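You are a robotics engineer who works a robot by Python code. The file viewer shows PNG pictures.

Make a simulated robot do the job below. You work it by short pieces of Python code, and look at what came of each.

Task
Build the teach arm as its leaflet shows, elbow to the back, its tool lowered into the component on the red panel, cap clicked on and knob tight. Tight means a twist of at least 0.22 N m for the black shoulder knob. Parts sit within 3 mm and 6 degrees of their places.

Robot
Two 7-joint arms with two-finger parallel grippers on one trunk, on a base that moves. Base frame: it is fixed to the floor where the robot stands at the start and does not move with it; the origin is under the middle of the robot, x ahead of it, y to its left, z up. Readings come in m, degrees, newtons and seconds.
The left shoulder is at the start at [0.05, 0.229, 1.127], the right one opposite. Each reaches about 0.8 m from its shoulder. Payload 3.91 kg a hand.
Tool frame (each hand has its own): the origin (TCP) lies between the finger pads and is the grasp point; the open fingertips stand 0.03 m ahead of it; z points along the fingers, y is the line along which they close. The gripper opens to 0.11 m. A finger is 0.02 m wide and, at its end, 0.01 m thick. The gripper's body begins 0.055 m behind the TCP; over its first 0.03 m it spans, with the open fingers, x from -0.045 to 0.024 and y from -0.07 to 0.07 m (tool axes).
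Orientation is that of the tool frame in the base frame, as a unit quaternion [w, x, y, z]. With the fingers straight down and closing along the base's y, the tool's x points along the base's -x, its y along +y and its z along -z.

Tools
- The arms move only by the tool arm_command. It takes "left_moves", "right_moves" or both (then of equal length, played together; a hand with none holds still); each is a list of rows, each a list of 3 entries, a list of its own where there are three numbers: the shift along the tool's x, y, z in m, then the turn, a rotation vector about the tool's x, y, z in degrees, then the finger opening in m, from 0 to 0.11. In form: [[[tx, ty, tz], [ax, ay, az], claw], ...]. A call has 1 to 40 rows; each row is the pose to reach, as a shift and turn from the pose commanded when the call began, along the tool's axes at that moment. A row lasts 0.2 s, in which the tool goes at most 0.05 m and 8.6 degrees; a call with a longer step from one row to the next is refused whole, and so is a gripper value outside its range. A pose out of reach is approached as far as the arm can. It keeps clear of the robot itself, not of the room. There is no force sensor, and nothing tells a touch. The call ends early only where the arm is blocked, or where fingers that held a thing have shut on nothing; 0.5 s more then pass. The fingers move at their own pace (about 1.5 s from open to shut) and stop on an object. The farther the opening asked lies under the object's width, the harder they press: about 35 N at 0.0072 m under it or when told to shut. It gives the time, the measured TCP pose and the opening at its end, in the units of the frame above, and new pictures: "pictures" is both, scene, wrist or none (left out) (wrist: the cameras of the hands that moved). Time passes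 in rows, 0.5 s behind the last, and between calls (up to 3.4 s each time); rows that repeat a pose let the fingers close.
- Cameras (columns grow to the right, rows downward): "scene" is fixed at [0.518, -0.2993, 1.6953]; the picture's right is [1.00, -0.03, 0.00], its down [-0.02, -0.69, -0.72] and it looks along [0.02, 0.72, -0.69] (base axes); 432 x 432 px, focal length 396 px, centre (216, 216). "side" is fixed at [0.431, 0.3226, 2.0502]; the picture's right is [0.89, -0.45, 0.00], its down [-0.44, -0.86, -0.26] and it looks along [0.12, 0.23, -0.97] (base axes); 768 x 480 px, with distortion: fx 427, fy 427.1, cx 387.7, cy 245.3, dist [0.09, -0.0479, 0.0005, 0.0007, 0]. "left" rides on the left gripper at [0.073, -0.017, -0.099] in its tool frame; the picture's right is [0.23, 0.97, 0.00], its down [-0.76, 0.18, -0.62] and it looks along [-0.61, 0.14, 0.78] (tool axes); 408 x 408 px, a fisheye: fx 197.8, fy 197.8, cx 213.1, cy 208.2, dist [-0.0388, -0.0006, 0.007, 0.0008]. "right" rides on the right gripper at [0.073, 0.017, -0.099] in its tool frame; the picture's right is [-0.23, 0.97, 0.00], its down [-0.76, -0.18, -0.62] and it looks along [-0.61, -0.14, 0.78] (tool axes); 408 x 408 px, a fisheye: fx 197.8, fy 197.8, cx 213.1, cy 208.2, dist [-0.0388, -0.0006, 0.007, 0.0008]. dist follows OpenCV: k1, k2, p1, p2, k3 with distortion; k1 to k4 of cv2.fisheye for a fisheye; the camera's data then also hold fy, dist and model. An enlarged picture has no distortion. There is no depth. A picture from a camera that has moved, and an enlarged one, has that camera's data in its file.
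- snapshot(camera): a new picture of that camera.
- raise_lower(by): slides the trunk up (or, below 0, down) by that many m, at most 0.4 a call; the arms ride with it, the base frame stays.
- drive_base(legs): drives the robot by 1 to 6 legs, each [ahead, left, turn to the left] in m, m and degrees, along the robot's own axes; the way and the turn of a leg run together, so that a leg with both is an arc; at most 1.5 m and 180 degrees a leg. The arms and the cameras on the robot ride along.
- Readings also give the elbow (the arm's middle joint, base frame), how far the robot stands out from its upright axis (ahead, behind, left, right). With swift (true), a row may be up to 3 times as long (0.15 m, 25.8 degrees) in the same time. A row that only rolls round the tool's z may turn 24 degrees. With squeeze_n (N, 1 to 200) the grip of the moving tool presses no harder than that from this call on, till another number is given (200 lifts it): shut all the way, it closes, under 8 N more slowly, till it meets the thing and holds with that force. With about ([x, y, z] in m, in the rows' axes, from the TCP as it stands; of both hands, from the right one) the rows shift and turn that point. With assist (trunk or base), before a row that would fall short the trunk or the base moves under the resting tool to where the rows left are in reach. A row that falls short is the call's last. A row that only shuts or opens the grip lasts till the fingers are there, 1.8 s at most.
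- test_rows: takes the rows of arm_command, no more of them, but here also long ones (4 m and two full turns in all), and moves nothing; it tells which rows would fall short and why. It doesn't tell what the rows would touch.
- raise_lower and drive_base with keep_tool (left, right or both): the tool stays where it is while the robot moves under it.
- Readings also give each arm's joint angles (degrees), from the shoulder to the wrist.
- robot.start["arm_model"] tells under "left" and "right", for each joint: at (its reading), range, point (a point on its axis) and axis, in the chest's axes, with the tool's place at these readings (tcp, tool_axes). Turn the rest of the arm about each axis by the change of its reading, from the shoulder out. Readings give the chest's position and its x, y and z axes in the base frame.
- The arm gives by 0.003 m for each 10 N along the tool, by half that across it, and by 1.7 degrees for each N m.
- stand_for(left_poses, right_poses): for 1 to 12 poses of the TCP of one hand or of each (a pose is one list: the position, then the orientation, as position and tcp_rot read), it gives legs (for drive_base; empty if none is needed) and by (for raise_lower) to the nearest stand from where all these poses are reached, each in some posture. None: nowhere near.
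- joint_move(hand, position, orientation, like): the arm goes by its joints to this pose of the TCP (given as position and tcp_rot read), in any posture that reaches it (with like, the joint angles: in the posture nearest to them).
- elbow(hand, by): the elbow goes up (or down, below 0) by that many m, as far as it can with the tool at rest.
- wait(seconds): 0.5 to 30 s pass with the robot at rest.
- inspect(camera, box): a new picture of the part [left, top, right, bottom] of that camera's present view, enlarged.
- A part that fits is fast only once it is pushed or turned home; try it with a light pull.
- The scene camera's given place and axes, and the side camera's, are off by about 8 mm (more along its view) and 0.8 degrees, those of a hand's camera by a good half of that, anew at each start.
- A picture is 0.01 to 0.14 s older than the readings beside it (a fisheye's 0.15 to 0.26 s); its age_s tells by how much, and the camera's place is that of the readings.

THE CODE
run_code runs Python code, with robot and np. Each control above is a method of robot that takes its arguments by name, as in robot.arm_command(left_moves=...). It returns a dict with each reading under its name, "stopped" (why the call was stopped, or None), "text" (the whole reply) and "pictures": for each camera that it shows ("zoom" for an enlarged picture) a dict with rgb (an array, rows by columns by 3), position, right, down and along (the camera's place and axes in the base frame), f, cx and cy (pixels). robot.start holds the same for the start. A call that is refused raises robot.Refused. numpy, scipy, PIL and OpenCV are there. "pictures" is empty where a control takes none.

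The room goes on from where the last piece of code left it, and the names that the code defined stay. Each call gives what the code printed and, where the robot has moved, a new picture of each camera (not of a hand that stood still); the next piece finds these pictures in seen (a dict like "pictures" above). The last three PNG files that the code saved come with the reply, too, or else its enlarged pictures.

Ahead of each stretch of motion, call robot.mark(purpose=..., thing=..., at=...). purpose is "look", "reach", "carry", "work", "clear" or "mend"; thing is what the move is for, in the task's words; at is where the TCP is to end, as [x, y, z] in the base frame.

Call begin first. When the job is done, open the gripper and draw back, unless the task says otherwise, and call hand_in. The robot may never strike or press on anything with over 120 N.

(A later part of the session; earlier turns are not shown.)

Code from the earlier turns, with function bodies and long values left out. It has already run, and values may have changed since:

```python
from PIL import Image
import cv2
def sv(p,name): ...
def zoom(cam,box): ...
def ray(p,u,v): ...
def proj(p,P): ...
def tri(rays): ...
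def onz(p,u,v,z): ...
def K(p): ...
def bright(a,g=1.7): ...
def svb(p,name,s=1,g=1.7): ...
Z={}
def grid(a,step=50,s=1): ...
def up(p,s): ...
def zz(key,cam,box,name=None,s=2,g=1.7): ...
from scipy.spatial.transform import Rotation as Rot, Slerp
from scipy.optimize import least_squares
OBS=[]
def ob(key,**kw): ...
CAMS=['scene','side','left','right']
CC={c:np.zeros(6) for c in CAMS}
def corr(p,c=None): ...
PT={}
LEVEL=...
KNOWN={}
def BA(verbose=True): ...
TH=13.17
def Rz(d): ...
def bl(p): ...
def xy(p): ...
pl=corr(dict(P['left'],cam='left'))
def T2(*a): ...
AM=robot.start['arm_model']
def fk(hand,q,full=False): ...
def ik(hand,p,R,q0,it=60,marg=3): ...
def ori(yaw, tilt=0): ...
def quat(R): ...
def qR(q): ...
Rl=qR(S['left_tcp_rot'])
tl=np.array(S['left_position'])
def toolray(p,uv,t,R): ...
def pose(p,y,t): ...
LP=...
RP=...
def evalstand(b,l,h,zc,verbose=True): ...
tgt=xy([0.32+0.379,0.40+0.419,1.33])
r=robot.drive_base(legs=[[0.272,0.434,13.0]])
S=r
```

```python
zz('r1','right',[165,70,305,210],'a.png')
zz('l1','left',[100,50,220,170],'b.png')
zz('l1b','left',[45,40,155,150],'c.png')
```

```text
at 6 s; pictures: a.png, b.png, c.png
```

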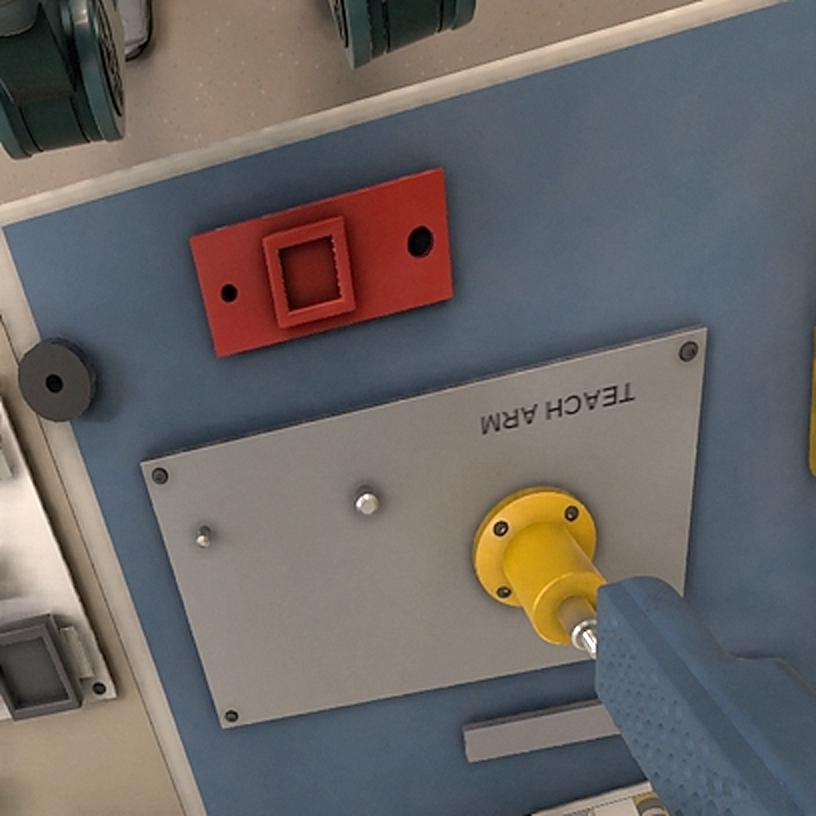

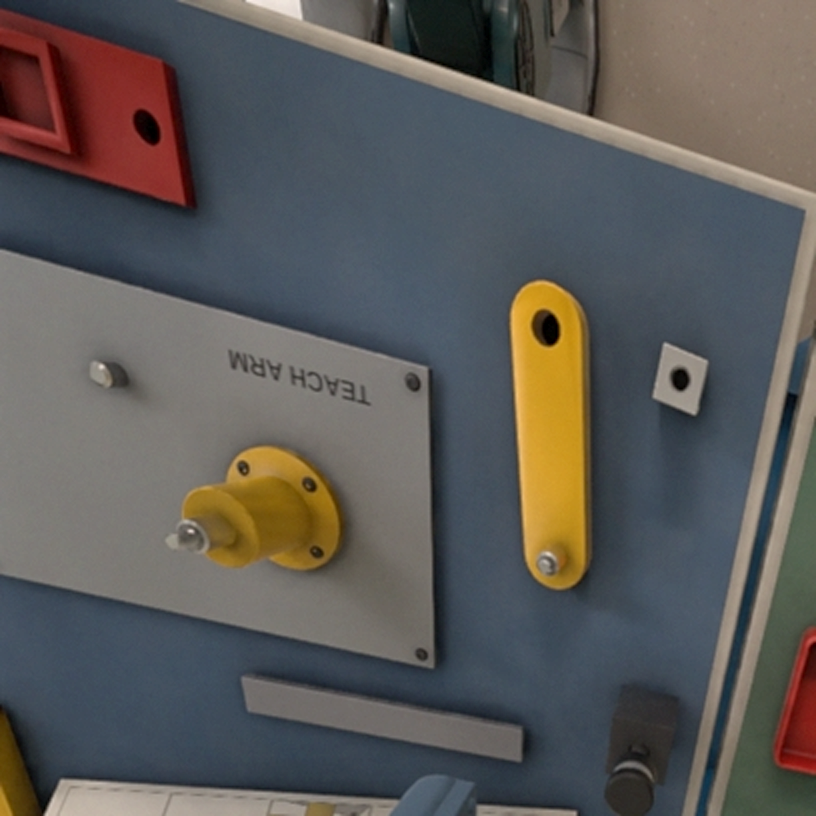

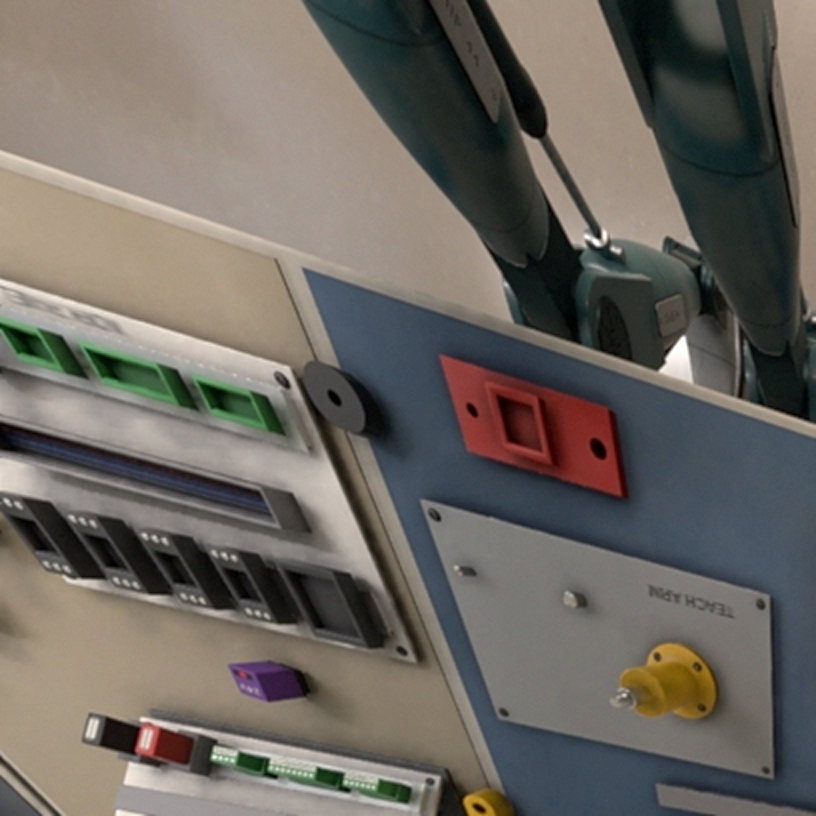

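```python
ob('r1',sFL=(689,351),sFR=(159.5,476),sBR=(231,717),cFL=(707,328),cFR=(140.5,463),cBR=(223,728),pinB=(367,504),pinS=(202.5,541),phB=(420.5,242),phS=(229,293),knob=(54,383),p1=(444,168),p2=(453,297),p3=(217,357),p4=(190,238))
ob('l1',sFL=(412,382),sBL=(421,654.5),cFL=(428,367),cBL=(433,668),phB=(147,127),ulh=(545.5,328),ulp=(546,565),comp=(680,379),k1=(708,361),k2=(697,416),k3=(653,398),k4=(664,343),tooltop=(629,793),pinB=(98,372),shtop=(172,542))
ob('l1b',sFL=(760,604),sBL=(765,771),sFR=(433,514),sBR=(502,712),cFR=(421,499),phB=(598.5,448),phS=(473,410),knob=(334,397.5),o1=(281,379),fh1=(478,805),p4=(440,354),p3=(466,451))
for k,g in dict(l_plate='L0',r_cap='R0',r1='R1',l1='L1',l1b='L1').items(): Z[k]['grp']=g
for k in Z: Z[k]['sig']=0.8
def BA(verbose=False,sp=0.0005,sr=0.0012):
    names=sorted({n for _,n,_ in OBS if sum(1 for o in OBS if o[1]==n)>1 or n in KNOWN})
    P0=[PT[n] if n in PT else KNOWN[n][0] if n in KNOWN else tri([ray(corr(Z[k]),*uv) for k,m,uv in OBS if m==n])[0] for n in names]
    idx={n:i for i,n in enumerate(names)}
    keys=sorted({k for k,n,_ in OBS if n in idx}); grps=sorted({Z[k]['grp'] for k in keys if 'grp' in Z[k]}); ng=len(grps); o=24+6*ng
    by={k:([idx[n] for kk,n,uv in OBS if kk==k and n in idx],np.array([uv for kk,n,uv in OBS if kk==k and n in idx])) for k in keys}
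    def res(x,sep=False):
        cc={c:x[6*i:6*i+6] for i,c in enumerate(CAMS)};G=x[24:o].reshape(-1,6);P=x[o:].reshape(-1,3);r=[];d={}
        for k in keys:
            if 'grp' in Z[k]: Z[k]['dw']=G[grps.index(Z[k]['grp'])]
            e=proj(corr(Z[k],cc[Z[k]['cam']]),P[by[k][0]])-by[k][1]; d[k]=e
            r.append(e.ravel()/Z[k].get('sig',0.8))
        if sep: return d
        for c in CAMS:
            s=1 if c in('scene','side') else .55
            r.append(cc[c]/(s*np.array([.006,.006,.012,.012,.012,.012])))
        r.append((G/np.array([sp]*3+[sr]*3)).ravel())
        for L in LEVEL:
            z=P[[idx[n] for n in L],2]; r.append((z-z.mean())/0.0002)
        for n,(p,s) in KNOWN.items(): r.append((P[idx[n]]-p)/s)
        return np.concatenate(r)
    x0=np.concatenate([CC[c] for c in CAMS]+[np.zeros(6*ng)]+P0)
    s=least_squares(res,x0,x_scale=1e-3,loss='soft_l1',f_scale=2.5)
    for i,c in enumerate(CAMS): CC[c]=s.x[6*i:6*i+6]; print(c,CC[c][:3]*1000,np.degrees(CC[c][3:]))
    G=s.x[24:o].reshape(-1,6)
    for g,v in zip(grps,G): print(g,np.round(v[:3]*1000,2),np.round(np.degrees(v[3:]),2))
    for n in names: PT[n]=s.x[o:].reshape(-1,3)[idx[n]]
    for k,e in res(s.x,True).items():
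        j=np.argmax(np.linalg.norm(e,axis=1))
        if np.linalg.norm(e[j])>1.5: print(k,'rms %.2f'%np.sqrt((e**2).mean()),names[by[k][0][j]],e[j])
    for k in Z:
        if Z[k].get('grp') in grps: Z[k]['dw']=G[grps.index(Z[k]['grp'])].copy()
    print('plate',np.linalg.norm(PT['cFL']-PT['cFR']),np.linalg.norm(PT['cFL']-PT['cBL']),PT['cFL'][2])
    if verbose:
        for n in verbose: print(n,bl(PT[n]))
MAIN=['shtop','pinB','pinS','phB','phS','comp','ulh','ulp','fh1','tooltop','cap','knob','k4b']
BA(MAIN)
```

```text
scene [-3.136  -5.0497 -5.7268] [ 0.167  -0.4662  1.1574]
side [ 0.4256 -4.2261  3.8073] [-0.0246 -0.2792  0.0863]
left [-4.0244 -1.4242 -1.4987] [0.5446 0.4591 0.7361]
right [ 2.1816 -0.2632  3.2631] [ 0.1207  0.2009 -0.3223]
L0 [-0.28 -0.32 -0.36] [-0.01  0.04  0.01]
L1 [0.21 0.28 0.34] [ 0.04 -0.02 -0.01]
R0 [0.28 0.26 0.1 ] [ 0.03 -0.03  0.05]
R1 [-0.2  -0.27 -0.12] [-0.04  0.02 -0.04]
l1 rms 0.96 tooltop [0.0518 3.1385]
l1b rms 0.85 fh1 [1.0802 2.7641]
l_plate rms 1.06 tooltop [2.2837 3.1098]
r_cap rms 0.86 t1 [ 0.3362 -1.728 ]
plate 0.2998607382081283 0.17950828975662056 0.8608190303345521
shtop [0.7476 0.5282 0.9935]
pinB [0.6971 0.437  0.8792]
pinS [0.697  0.3424 0.8792]
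phB [0.5848 0.4806 0.8634]
phS [0.5849 0.3863 0.8635]
comp [0.6235 0.7696 0.9021]
ulh [0.6184 0.6901 0.8814]
ulp [0.7329 0.7042 0.9184]
fh1 [0.9406 0.2725 0.879 ]
tooltop [0.8378 0.7793 0.9942]
cap [ 0.6142 -0.0874  0.8677]
knob [0.6028 0.2893 0.8718]
k4b [0.6098 0.7581 0.8511]
at 6 s; pictures: none, as the robot has not moved
```

```python
from scipy.interpolate import PchipInterpolator, CubicSpline
CMD={}
def meas(h): return np.array(S[h+'_position'],float),qR(S[h+'_tcp_rot'])
def sync(h,w=None):
    p,R=meas(h);CMD[h]=[p,R,CMD[h][2] if (h in CMD and w is None) else (0.11 if w is None else w)]
for h in('left','right'): sync(h)
def W(p,yaw,tilt=0,w=None): return (xy(p),ori(yaw+TH,tilt),w)
def dense(h,wps,rnd=0.02):
    p0,R0_,w0=CMD[h];Ps=[p0];Rs=[R0_];ws=[w0]
    for p,R,w in wps: Ps.append(np.array(p,float));Rs.append(R);ws.append(ws[-1] if w is None else w)
    Ps=np.array(Ps);RR=Rot.from_matrix(Rs)
    L=[max(np.linalg.norm(Ps[i+1]-Ps[i]),np.degrees((RR[i].inv()*RR[i+1]).magnitude())*0.05/8.6,1e-5) for i in range(len(Ps)-1)]
    s=np.concatenate([[0],np.cumsum(L)]);u=np.linspace(0,s[-1],801)
    Pd=np.stack([np.interp(u,s,Ps[:,k]) for k in range(3)],1)
    k=min(int(rnd/s[-1]*800),300)
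    if k>1 and len(Ps)>2:
        ext=np.vstack([2*Pd[0]-Pd[k:0:-1],Pd,2*Pd[-1]-Pd[-2:-k-2:-1]]);ker=np.hanning(2*k+1);ker/=ker.sum()
        Pd=np.stack([np.convolve(ext[:,j],ker,'valid') for j in range(3)],1)
    return u,Pd,Slerp(s,RR),s,ws
def prof(n):
    v=np.minimum(1,np.minimum(np.arange(n)+1,n-np.arange(n))/2.5);return np.cumsum(v)/v.sum(),1/v.sum()*v.max()
def nrows(Ltot,step):
    n=1
    while prof(n)[1]*Ltot>step:n+=1
    return n
def poses(h,wps,n=None,step=0.042,rnd=0.02):
    u,Pd,sl,s,ws=dense(h,wps,rnd)
    if n is None:n=nrows(u[-1],step)
    t=np.clip(prof(n)[0]*u[-1],0,s[-1])
    return [(np.array([np.interp(x,u,Pd[:,k]) for k in range(3)]),sl(x).as_matrix(),float(np.interp(x,s,ws))) for x in t]
def torows(h,ps):
    p0,R0_,_=CMD[h]
    return [[(R0_.T@(p-p0)).tolist(),np.degrees(Rot.from_matrix(R0_.T@R).as_rotvec()).tolist(),float(np.clip(w,0,0.11))] for p,R,w in ps]
def plan(step=0.042,rnd=0.02,**hs):
    n=max(len(poses(h,w,None,step,rnd)) for h,w in hs.items())
    return {h:poses(h,w,n,step,rnd) for h,w in hs.items()}
def yt(R):
    Rb=Rz(-TH)@R;y=np.degrees(np.arctan2(-Rb[0,1],Rb[1,1]));M=Rz(-y)@Rb
    return np.round([y,np.degrees(np.arctan2(M[0,2],-M[2,2])),np.degrees(np.arcsin(Rb[2,1]))],2)
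def rep(h):
    p,R=meas(h);print(h,'meas',bl(p),'yaw,tilt,roll',yt(R),'cmd',bl(CMD[h][0]),'w',S[h+'_gripper_width'],'q',S[h+'_joint angles'],'elbow',bl(S[h+'_elbow']),'chest z',S['chest position'][2],'t',S['clock'])
def run(pl):
    global S
    n=len(next(iter(pl.values())))
    for i in range(0,n,40):
        r=robot.arm_command(**{h+'_moves':torows(h,ps[i:i+40]) for h,ps in pl.items()},**run.kw);S=r
        for h,ps in pl.items(): CMD[h]=list(ps[i:i+40][-1])
        if r['stopped']:
            print('STOPPED',r['stopped']);print(r['text'])
            for h in pl: sync(h)
            break
    run.kw={}
    for h in pl: rep(h)
    return not r['stopped']
run.kw={}
def go(step=0.042,rnd=0.02,sq=None,**hs):
    if sq: run.kw={'squeeze_n':sq}
    return run(plan(step,rnd,**hs))
def test(step=0.042,rnd=0.02,**hs):
    pl=plan(step,rnd,**hs);n=len(next(iter(pl.values())))
    k=int(np.ceil(n/40))
    r=robot.test_rows(**{h+'_moves':torows(h,ps[::-1][::k][::-1]) for h,ps in pl.items()});print(n,r['text'])
rp=[W((0.70,0.17,1.13),-22,0),W((0.66,-0.06,1.0),-45,0,0.05)]
lp=[W((0.66,0.65,1.2),-40,0),W((0.585,0.433,0.99),-90,0,0.08)]
test(right=rp,rnd=0.1);test(left=lp,right=rp,rnd=0.1)
```

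```text
15 every row is in reach
15 left hand would fall short: row 13, 14, 15 (row 13: joint 1, 2 at its end (1 is at the shoulder); short by 0.022 m and 3.0 degrees; another posture of the arm reaches the last pose; with assist the robot looks for a place from which the rows are in reach)
at 6 s; pictures: scene, side
```

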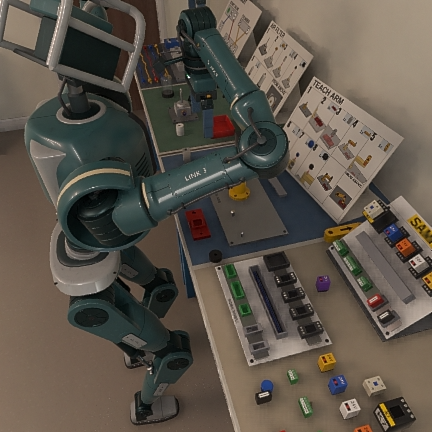

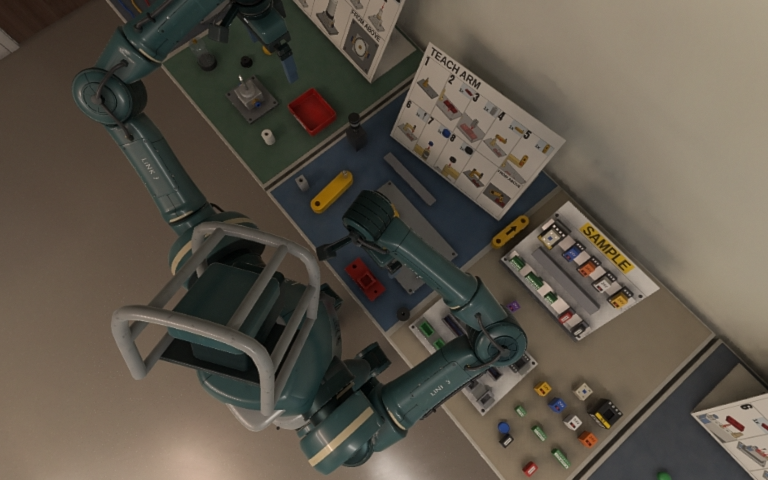

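```python
def mark(p,t,at): robot.mark(purpose=p,thing=t,at=[float(v) for v in xy(at)])
mark('clear','room for the red panel and the plate',(0.66,-0.06,1.0))
go(right=rp,rnd=0.1)
def chest(): return np.array(S['chest position']),np.array(S['chest axes']).T
def ikw(h,p,R,q0):
    c,Rc=chest();return ik(h,Rc.T@(p-c),Rc.T@R,q0)
p,R,_=W((0.585,0.44,1.04),-90)
q1,e=ikw('left',p,R,[61,22,-93,123,60,-92,10]);print(q1,e)
q0=np.array(S['left_joint angles']);c,Rc=chest()
for s in np.linspace(0,1,9):
    t,Rt=fk('left',q0+(q1-q0)*s);print(bl(c+Rc@t),bl(Rc@Rt[:,2]))
```

```text
right meas [ 0.6627 -0.0589  1.0022] yaw,tilt,roll [-44.97   0.     0.  ] cmd [ 0.66 -0.06  1.  ] w 0.05 q [91.6, 92.6, -92.4, 113.0, -90.2, 89.4, -114.3] elbow [ 0.3754 -0.1486  1.1927] chest z 1.1963 t 9.4
[ 94.1062  24.187  -86.0393 131.3754  96.5517 -91.7318  17.236 ] 3.109722379263272e-16
[0.6935 0.8136 1.3331] [ 0.0013 -0.0015 -1.    ]
[0.6576 0.8768 1.2696] [ 0.0121 -0.1245 -0.9921]
[0.6462 0.8858 1.1873] [-0.002  -0.2687 -0.9632]
[0.6596 0.8414 1.1134] [-0.0453 -0.3923 -0.9187]
[0.6819 0.7559 1.0675] [-0.113  -0.4573 -0.8821]
[0.6914 0.6502 1.0524] [-0.1791 -0.4422 -0.8788]
[0.674  0.5488 1.0545] [-0.2027 -0.3469 -0.9157]
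[0.6325 0.4739 1.0544] [-0.1472 -0.19   -0.9707]
[0.585 0.44  1.04 ] [-0. -0. -1.]
at 9 s; pictures: scene, right, side
```

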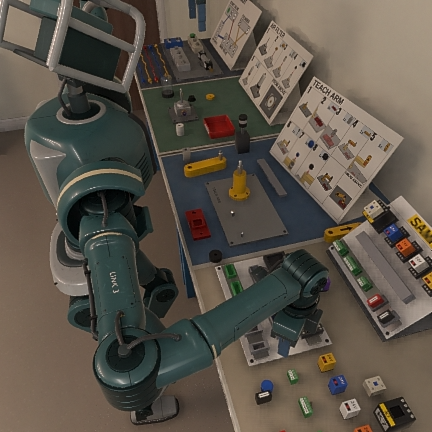

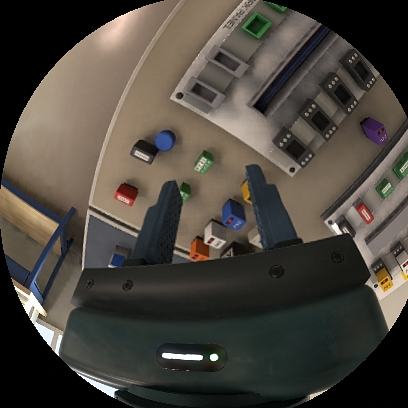

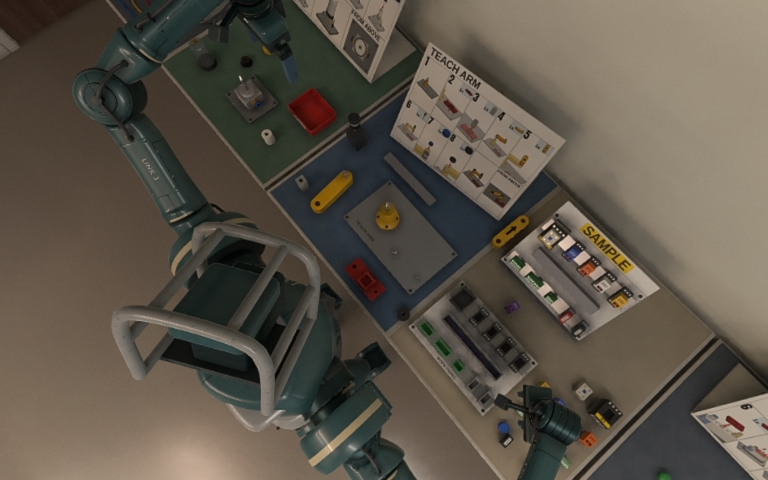

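```python
p,R,_=W((0.585,0.44,1.085),-90)
q1,e=ikw('left',p,R,[85,24,-86,128,90,-92,15]);print(q1)
mark('reach','red panel',(0.585,0.44,1.085))
S=robot.joint_move(hand='left',position=p.tolist(),orientation=quat(R),like=q1.tolist());print(S['stopped']);sync('left');rep('left')
def hz(key,cam,box,name,grp,g=1.7):
    p=zz(key,cam,box,name,g=g);p['grp']=grp;p['tcp']=meas(cam);return p
hz('l2','left',[140,70,320,250],'a.png','L2')
hz('r2','right',[115,70,255,210],'b.png','R2')
```

```text
[104.6995  24.6681 -85.5708 129.526  107.0232 -89.5439  15.1304]
None
left meas [0.5859 0.4404 1.0851] yaw,tilt,roll [-90.1    0.07  -0.09] cmd [0.5859 0.4404 1.0851] w 0.1101 q [103.1, 24.8, -84.1, 129.9, 106.4, -90.9, 15.6] elbow [0.6481 0.7392 1.2641] chest z 1.1986 t 13.7
at 14 s; pictures: scene, left, side, a.png, b.png
```

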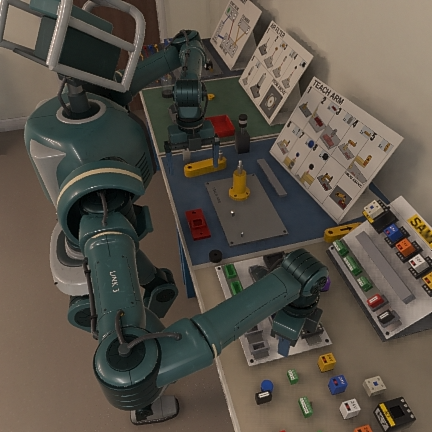

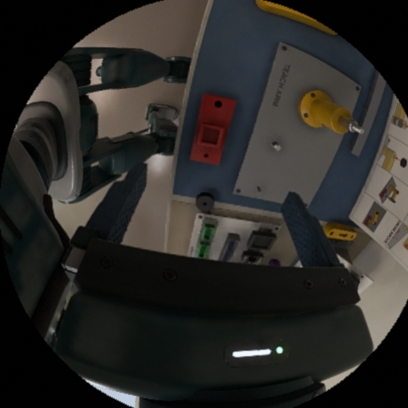

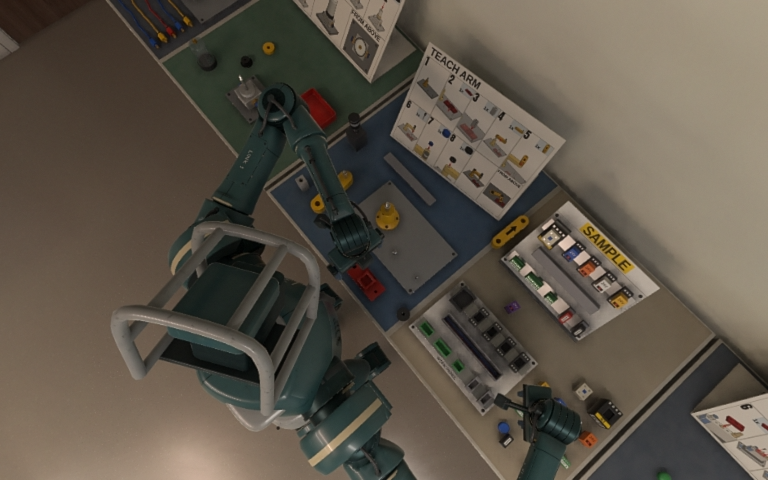

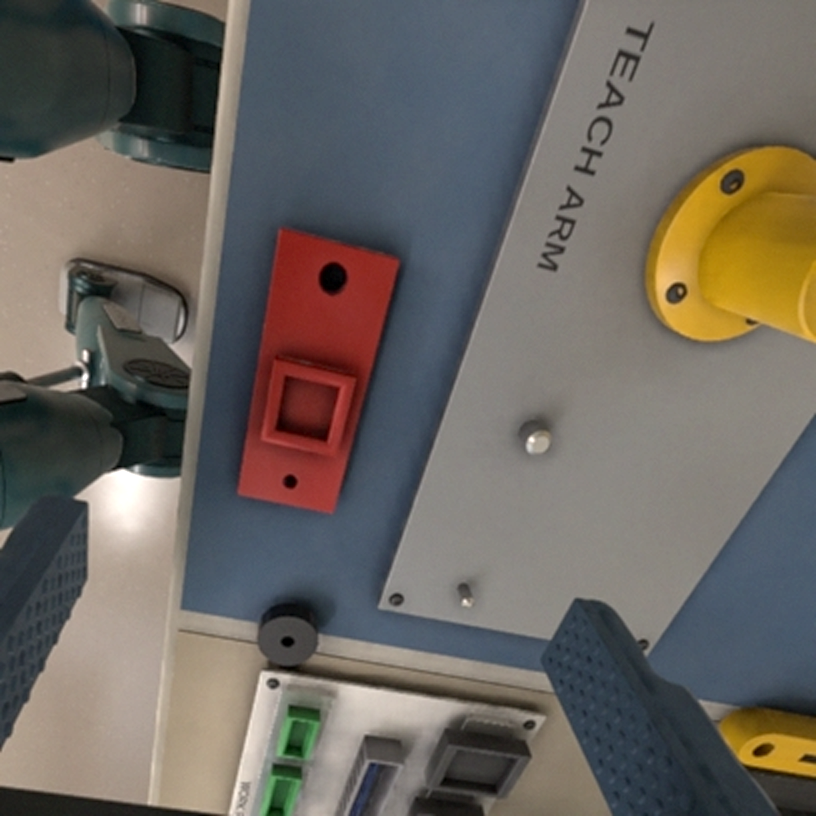

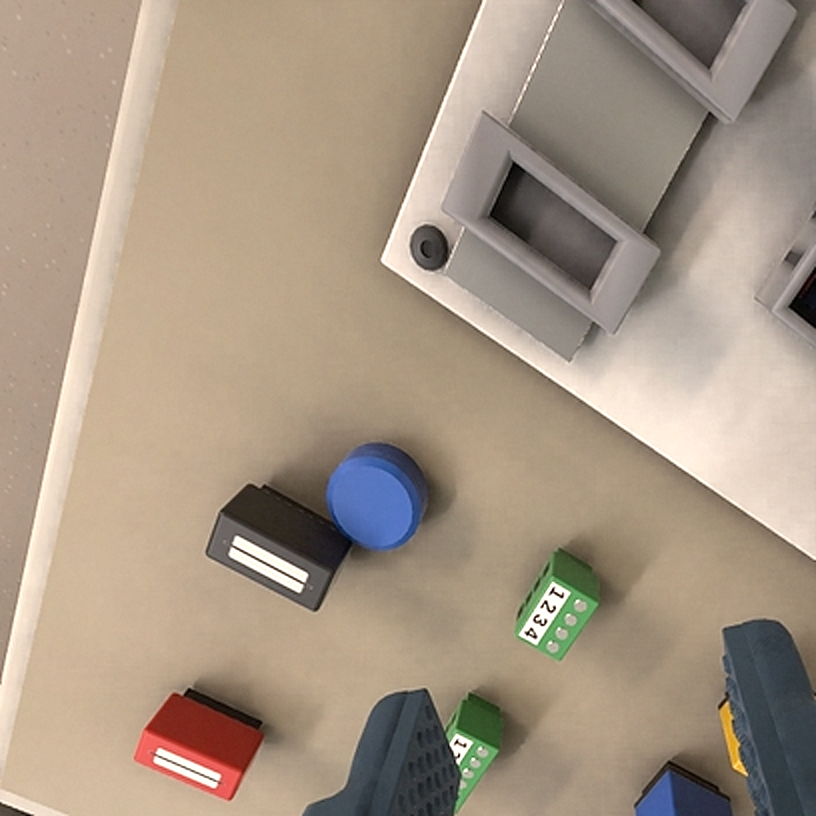

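```python
ob('l2',phB=(333,277.5),phS=(290,481.5),p1=(280,228),p2=(400,259),p3=(333,514),p4=(238,494),pinB=(539,442),pinS=(467.5,603),sFR=(396,600.5),cFR=(379,609),knob=(287.5,641.5),o1=(272.5,684.5),fh1=(764,750))
ob('r2',o2=(427,247),o2c=(381,261),cap=(373.5,503),t1=(580,605),t4=(552,646))
BA(MAIN)
p=zz('c_lh2','scene',[155,110,227,182],'a.png',g=2.2)
t,R=meas('left')
def fingers(h,w=None):
    t,R=meas(h);w=S[h+'_gripper_width'] if w is None else w
    return [np.array([t+R@np.array([x,s*(w/2+y),0.03]) for x,y in[(-.01,0),(.01,0),(.01,.01),(-.01,.01),(-.01,0)]]) for s in(-1,1)]
def overlay(p,lines,name,g=1.7,col=(0,255,0)):
    a=bright(p['rgb'],g).copy();q=corr(p)
    for L in lines:
        uv=proj(q,L);cv2.polylines(a,[np.round(uv*16).astype(np.int32)],False,col,1,cv2.LINE_AA,4)
    Image.fromarray(a).save(name)
overlay(p,fingers('left'),'a.png',2.2)
hz('l2b','left',[250,35,380,165],'b.png','L2')
overlay(Z['l2'],fingers('left'),'c.png',2.2)
```

```text
scene [-5.4612 -4.5656 -9.4678] [ 0.1534 -0.4216  1.1791]
side [-0.6974 -1.8256  1.0636] [-0.0396 -0.2232  0.1227]
left [-5.8469 -2.1523 -3.618 ] [0.5942 0.3967 0.7528]
right [ 0.1085 -1.4541  0.0679] [-0.0011  0.0616 -0.3194]
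L0 [-0.32 -0.49  0.05] [0.01 0.01 0.01]
L1 [0.15 0.31 0.46] [ 0.04 -0.02 -0.01]
L2 [ 0.09 -0.05 -0.53] [ 0.04  0.03 -0.01]
R0 [0.39 0.17 0.09] [ 0.03 -0.04  0.03]
R1 [ 0.   -0.21 -0.2 ] [-0.03  0.01 -0.02]
R2 [-0.28  0.23  0.08] [ 0.01  0.02 -0.  ]
c_cap rms 0.51 o2 [0.1884 1.5322]
l1 rms 0.98 tooltop [0.058  3.4077]
l1b rms 0.86 fh1 [0.9702 2.9574]
l2 rms 0.57 cFR [-0.285  -1.5169]
l_plate rms 1.07 tooltop [2.6696 3.4133]
r2 rms 0.64 cap [-0.7976  1.5368]
r_cap rms 0.78 t1 [ 0.3356 -1.6978]
s_cap rms 0.58 cap [-1.1611 -1.4643]
plate 0.29989443200729005 0.17950614481802377 0.8626981325654752
shtop [0.7455 0.5257 0.9952]
pinB [0.695  0.4345 0.8808]
pinS [0.6949 0.3399 0.8807]
phB [0.5827 0.4781 0.8652]
phS [0.5828 0.3838 0.8653]
comp [0.6217 0.767  0.9039]
ulh [0.6165 0.6875 0.8832]
ulp [0.7309 0.7016 0.9202]
fh1 [0.9385 0.2697 0.8809]
tooltop [0.8359 0.7767 0.996 ]
cap [ 0.6117 -0.0899  0.8692]
knob [0.6006 0.2868 0.8736]
k4b [0.608  0.7555 0.8529]
at 14 s; pictures: a.png, b.png, c.png
```

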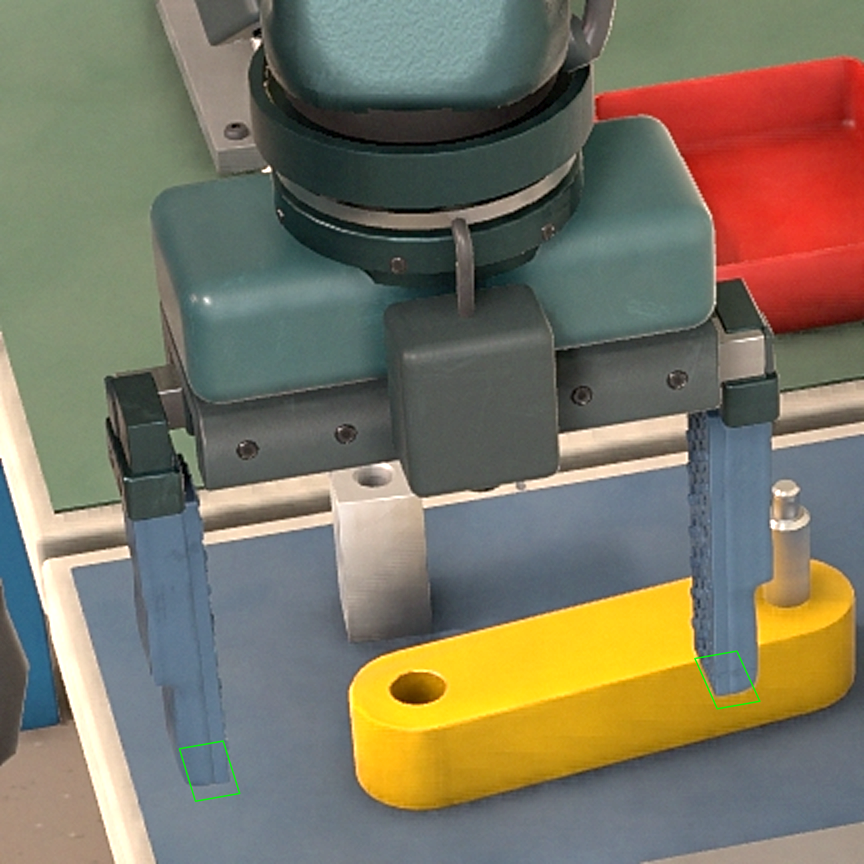

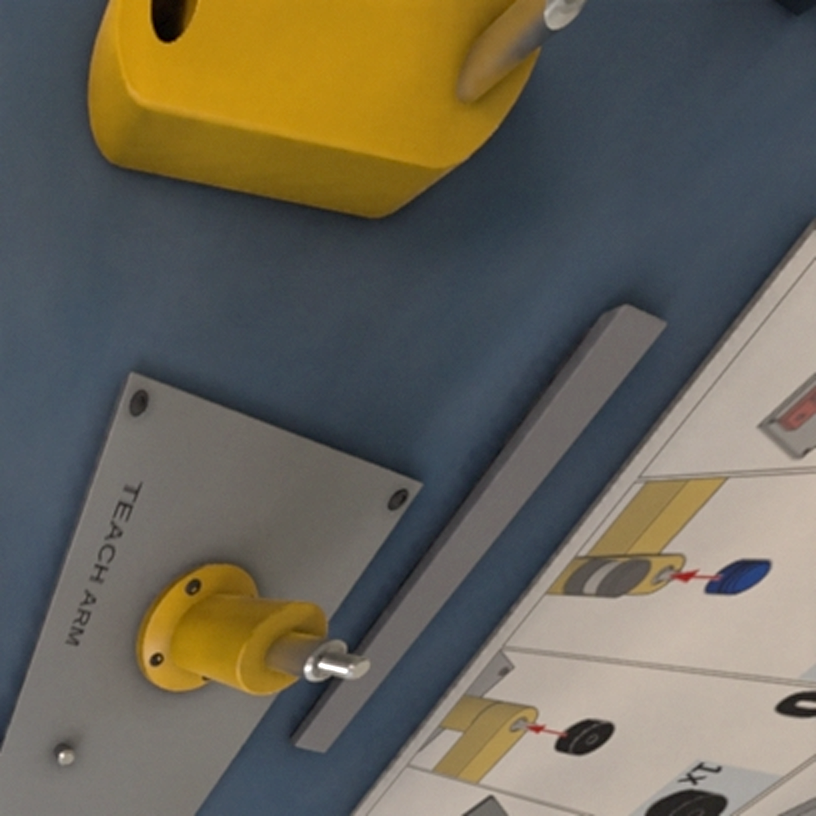

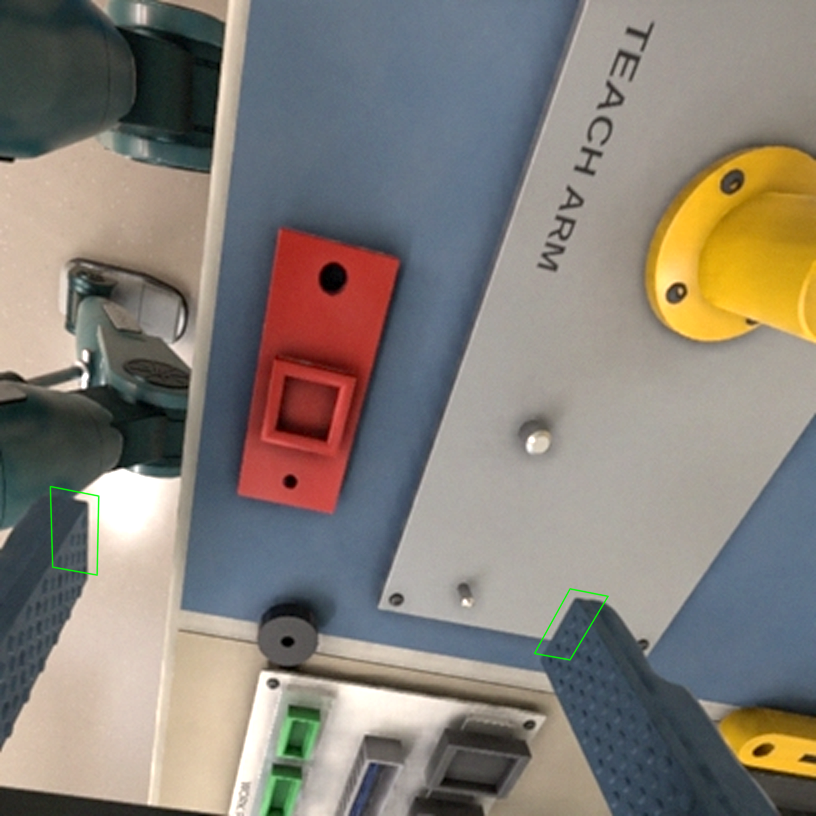

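```python
ob('l2b',sFL=(139,402),sBL=(399,500),cFL=(132,372),cBL=(423,484),shtop=(364,666))
for key,pts,w in(('l2',[(87,502),(87,578),(575,599),(542,658)],0.055),('r2',[(427,688),(460,770),(723,628),(727,705)],0.025)):
    t,R=Z[key]['tcp']
    for uv,s in zip(pts,(-1,-1,1,1)):
        o,d=toolray(corr(Z[key]),uv,t,R);print(key,o+d*(s*w-o[1])/d[1],o+d*(0.03-o[2])/d[2],o+d*(0.0275-o[2])/d[2])
    print(o)
t,R=meas('left')
for uv in[(229,783),(720,697)]:
    o,d=toolray(corr(Z['c_lh2']),uv,t,R);print(o+d*(-0.01-o[0])/d[0])
t,R=tl,Rl
for uv in[(375,488),(460,485)]:
    o,d=toolray(corr(Z['c_lh']),uv,t,R);print(o+d*(0.055-o[1])/d[1])
```

```text
l2 [ 0.0128 -0.055   0.0207] [ 0.008  -0.0574  0.03  ] [ 0.0093 -0.0567  0.0275]
l2 [-0.0055 -0.055   0.0212] [-0.0114 -0.0572  0.03  ] [-0.0097 -0.0566  0.0275]
l2 [0.0098 0.055  0.0257] [0.0075 0.0577 0.03  ] [0.0088 0.0562 0.0275]
l2 [-0.0081  0.055   0.0256] [-0.0111  0.0578  0.03  ] [-0.0094  0.0562  0.0275]
[ 0.0756 -0.0243 -0.0997]
r2 [ 0.011  -0.025   0.0249] [ 0.0084 -0.0268  0.03  ] [ 0.0097 -0.0259  0.0275]
r2 [-0.0068 -0.025   0.0251] [-0.01   -0.0267  0.03  ] [-0.0084 -0.0258  0.0275]
r2 [0.0153 0.025  0.0164] [0.0083 0.0259 0.03  ] [0.0095 0.0257 0.0275]
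r2 [-0.0095  0.025   0.034 ] [-0.0069  0.0248  0.03  ] [-0.0054  0.0246  0.0275]
[ 0.0737  0.0175 -0.0971]
[-0.01   -0.0571  0.0268]
[-0.01    0.0559  0.027 ]
[0.0106 0.055  0.0262]
[-0.0092  0.055   0.0263]
at 14 s; pictures: none, as the robot has not moved
```

```python
mark('reach','red panel',(0.5828,0.431,0.8825))
sync('left');go(left=[W((0.5828,0.431,0.94),-90,0,0.072),W((0.5828,0.431,0.8835),-90,0,0.072)],step=0.036)
hz('l3','left',[125,75,305,255],'a.png','L3')
p=zz('c3','scene',[165,178,237,250],'b.png')
```

```text
left meas [0.5815 0.4304 0.8842] yaw,tilt,roll [-90.26   0.04   0.32] cmd [0.5828 0.431  0.8835] w 0.0725 q [82.6, 19.8, -109.3, 126.3, 70.7, -77.1, 19.6] elbow [0.6611 0.7088 1.1507] chest z 1.1929 t 15.8
at 16 s; pictures: scene, left, side, a.png, b.png
```

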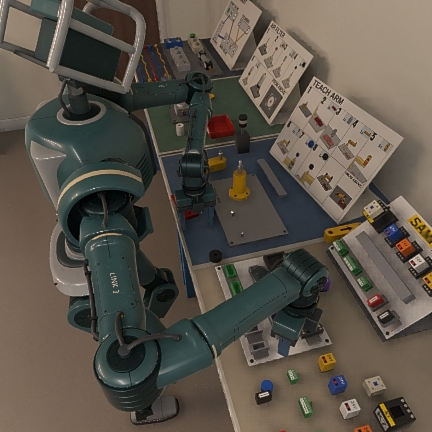

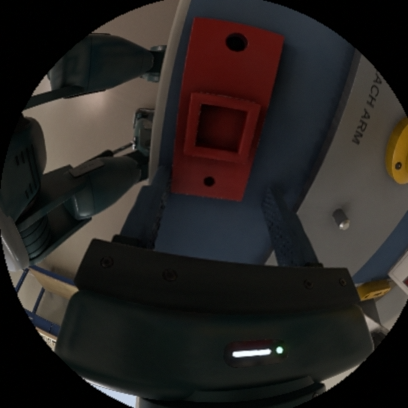

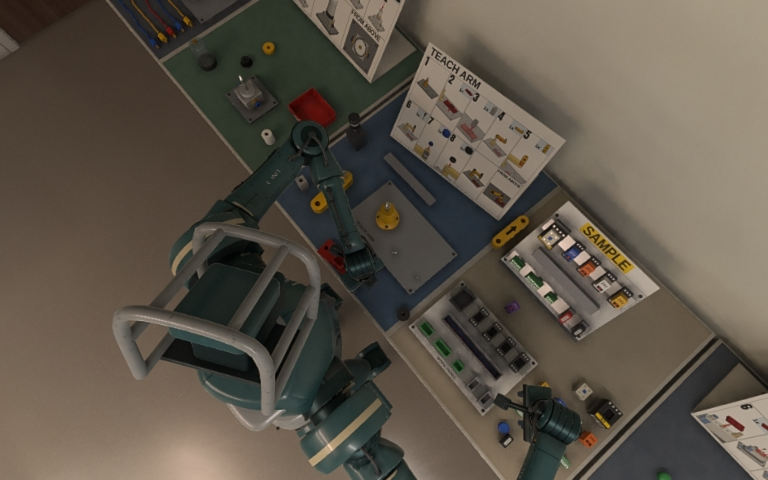

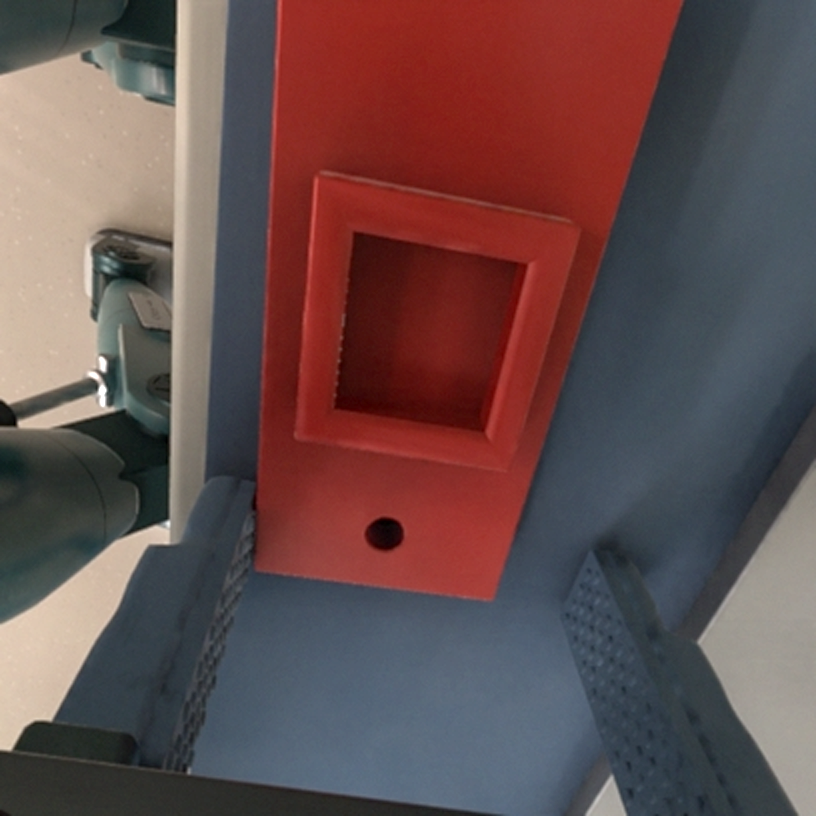

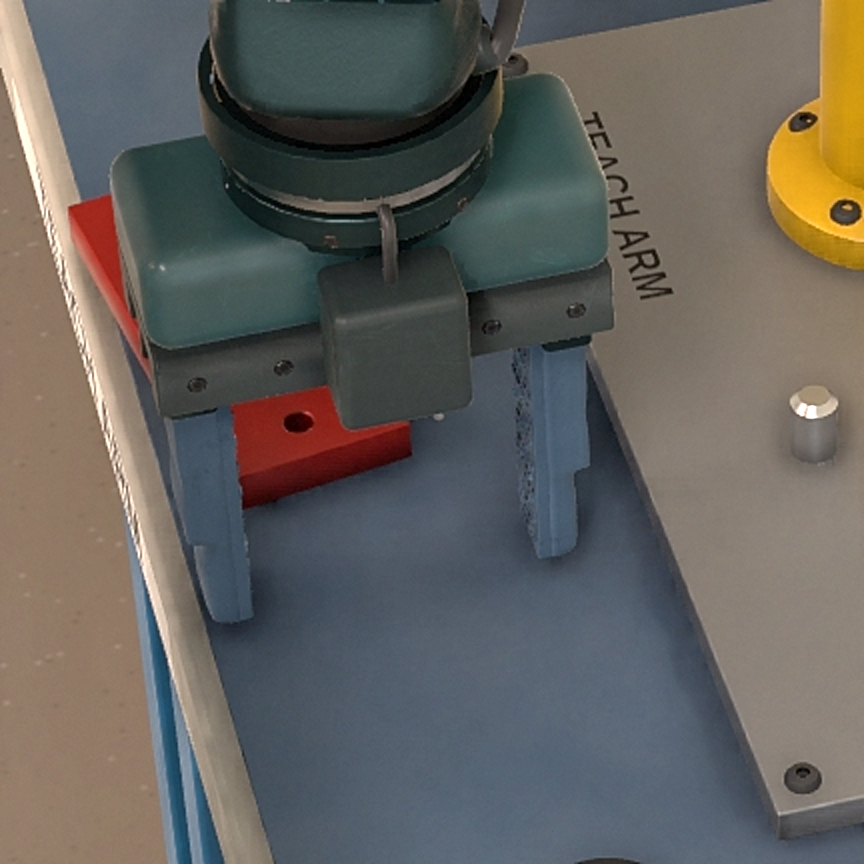

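```python
hz('l3b','left',[150,10,330,200],'a.png','L3')
zz('s3','side',[280,190,408,290],'b.png')
zz('s3all','side',[265,100,545,340],'c.png')
```

```text
at 16 s; pictures: a.png, b.png, c.png
```

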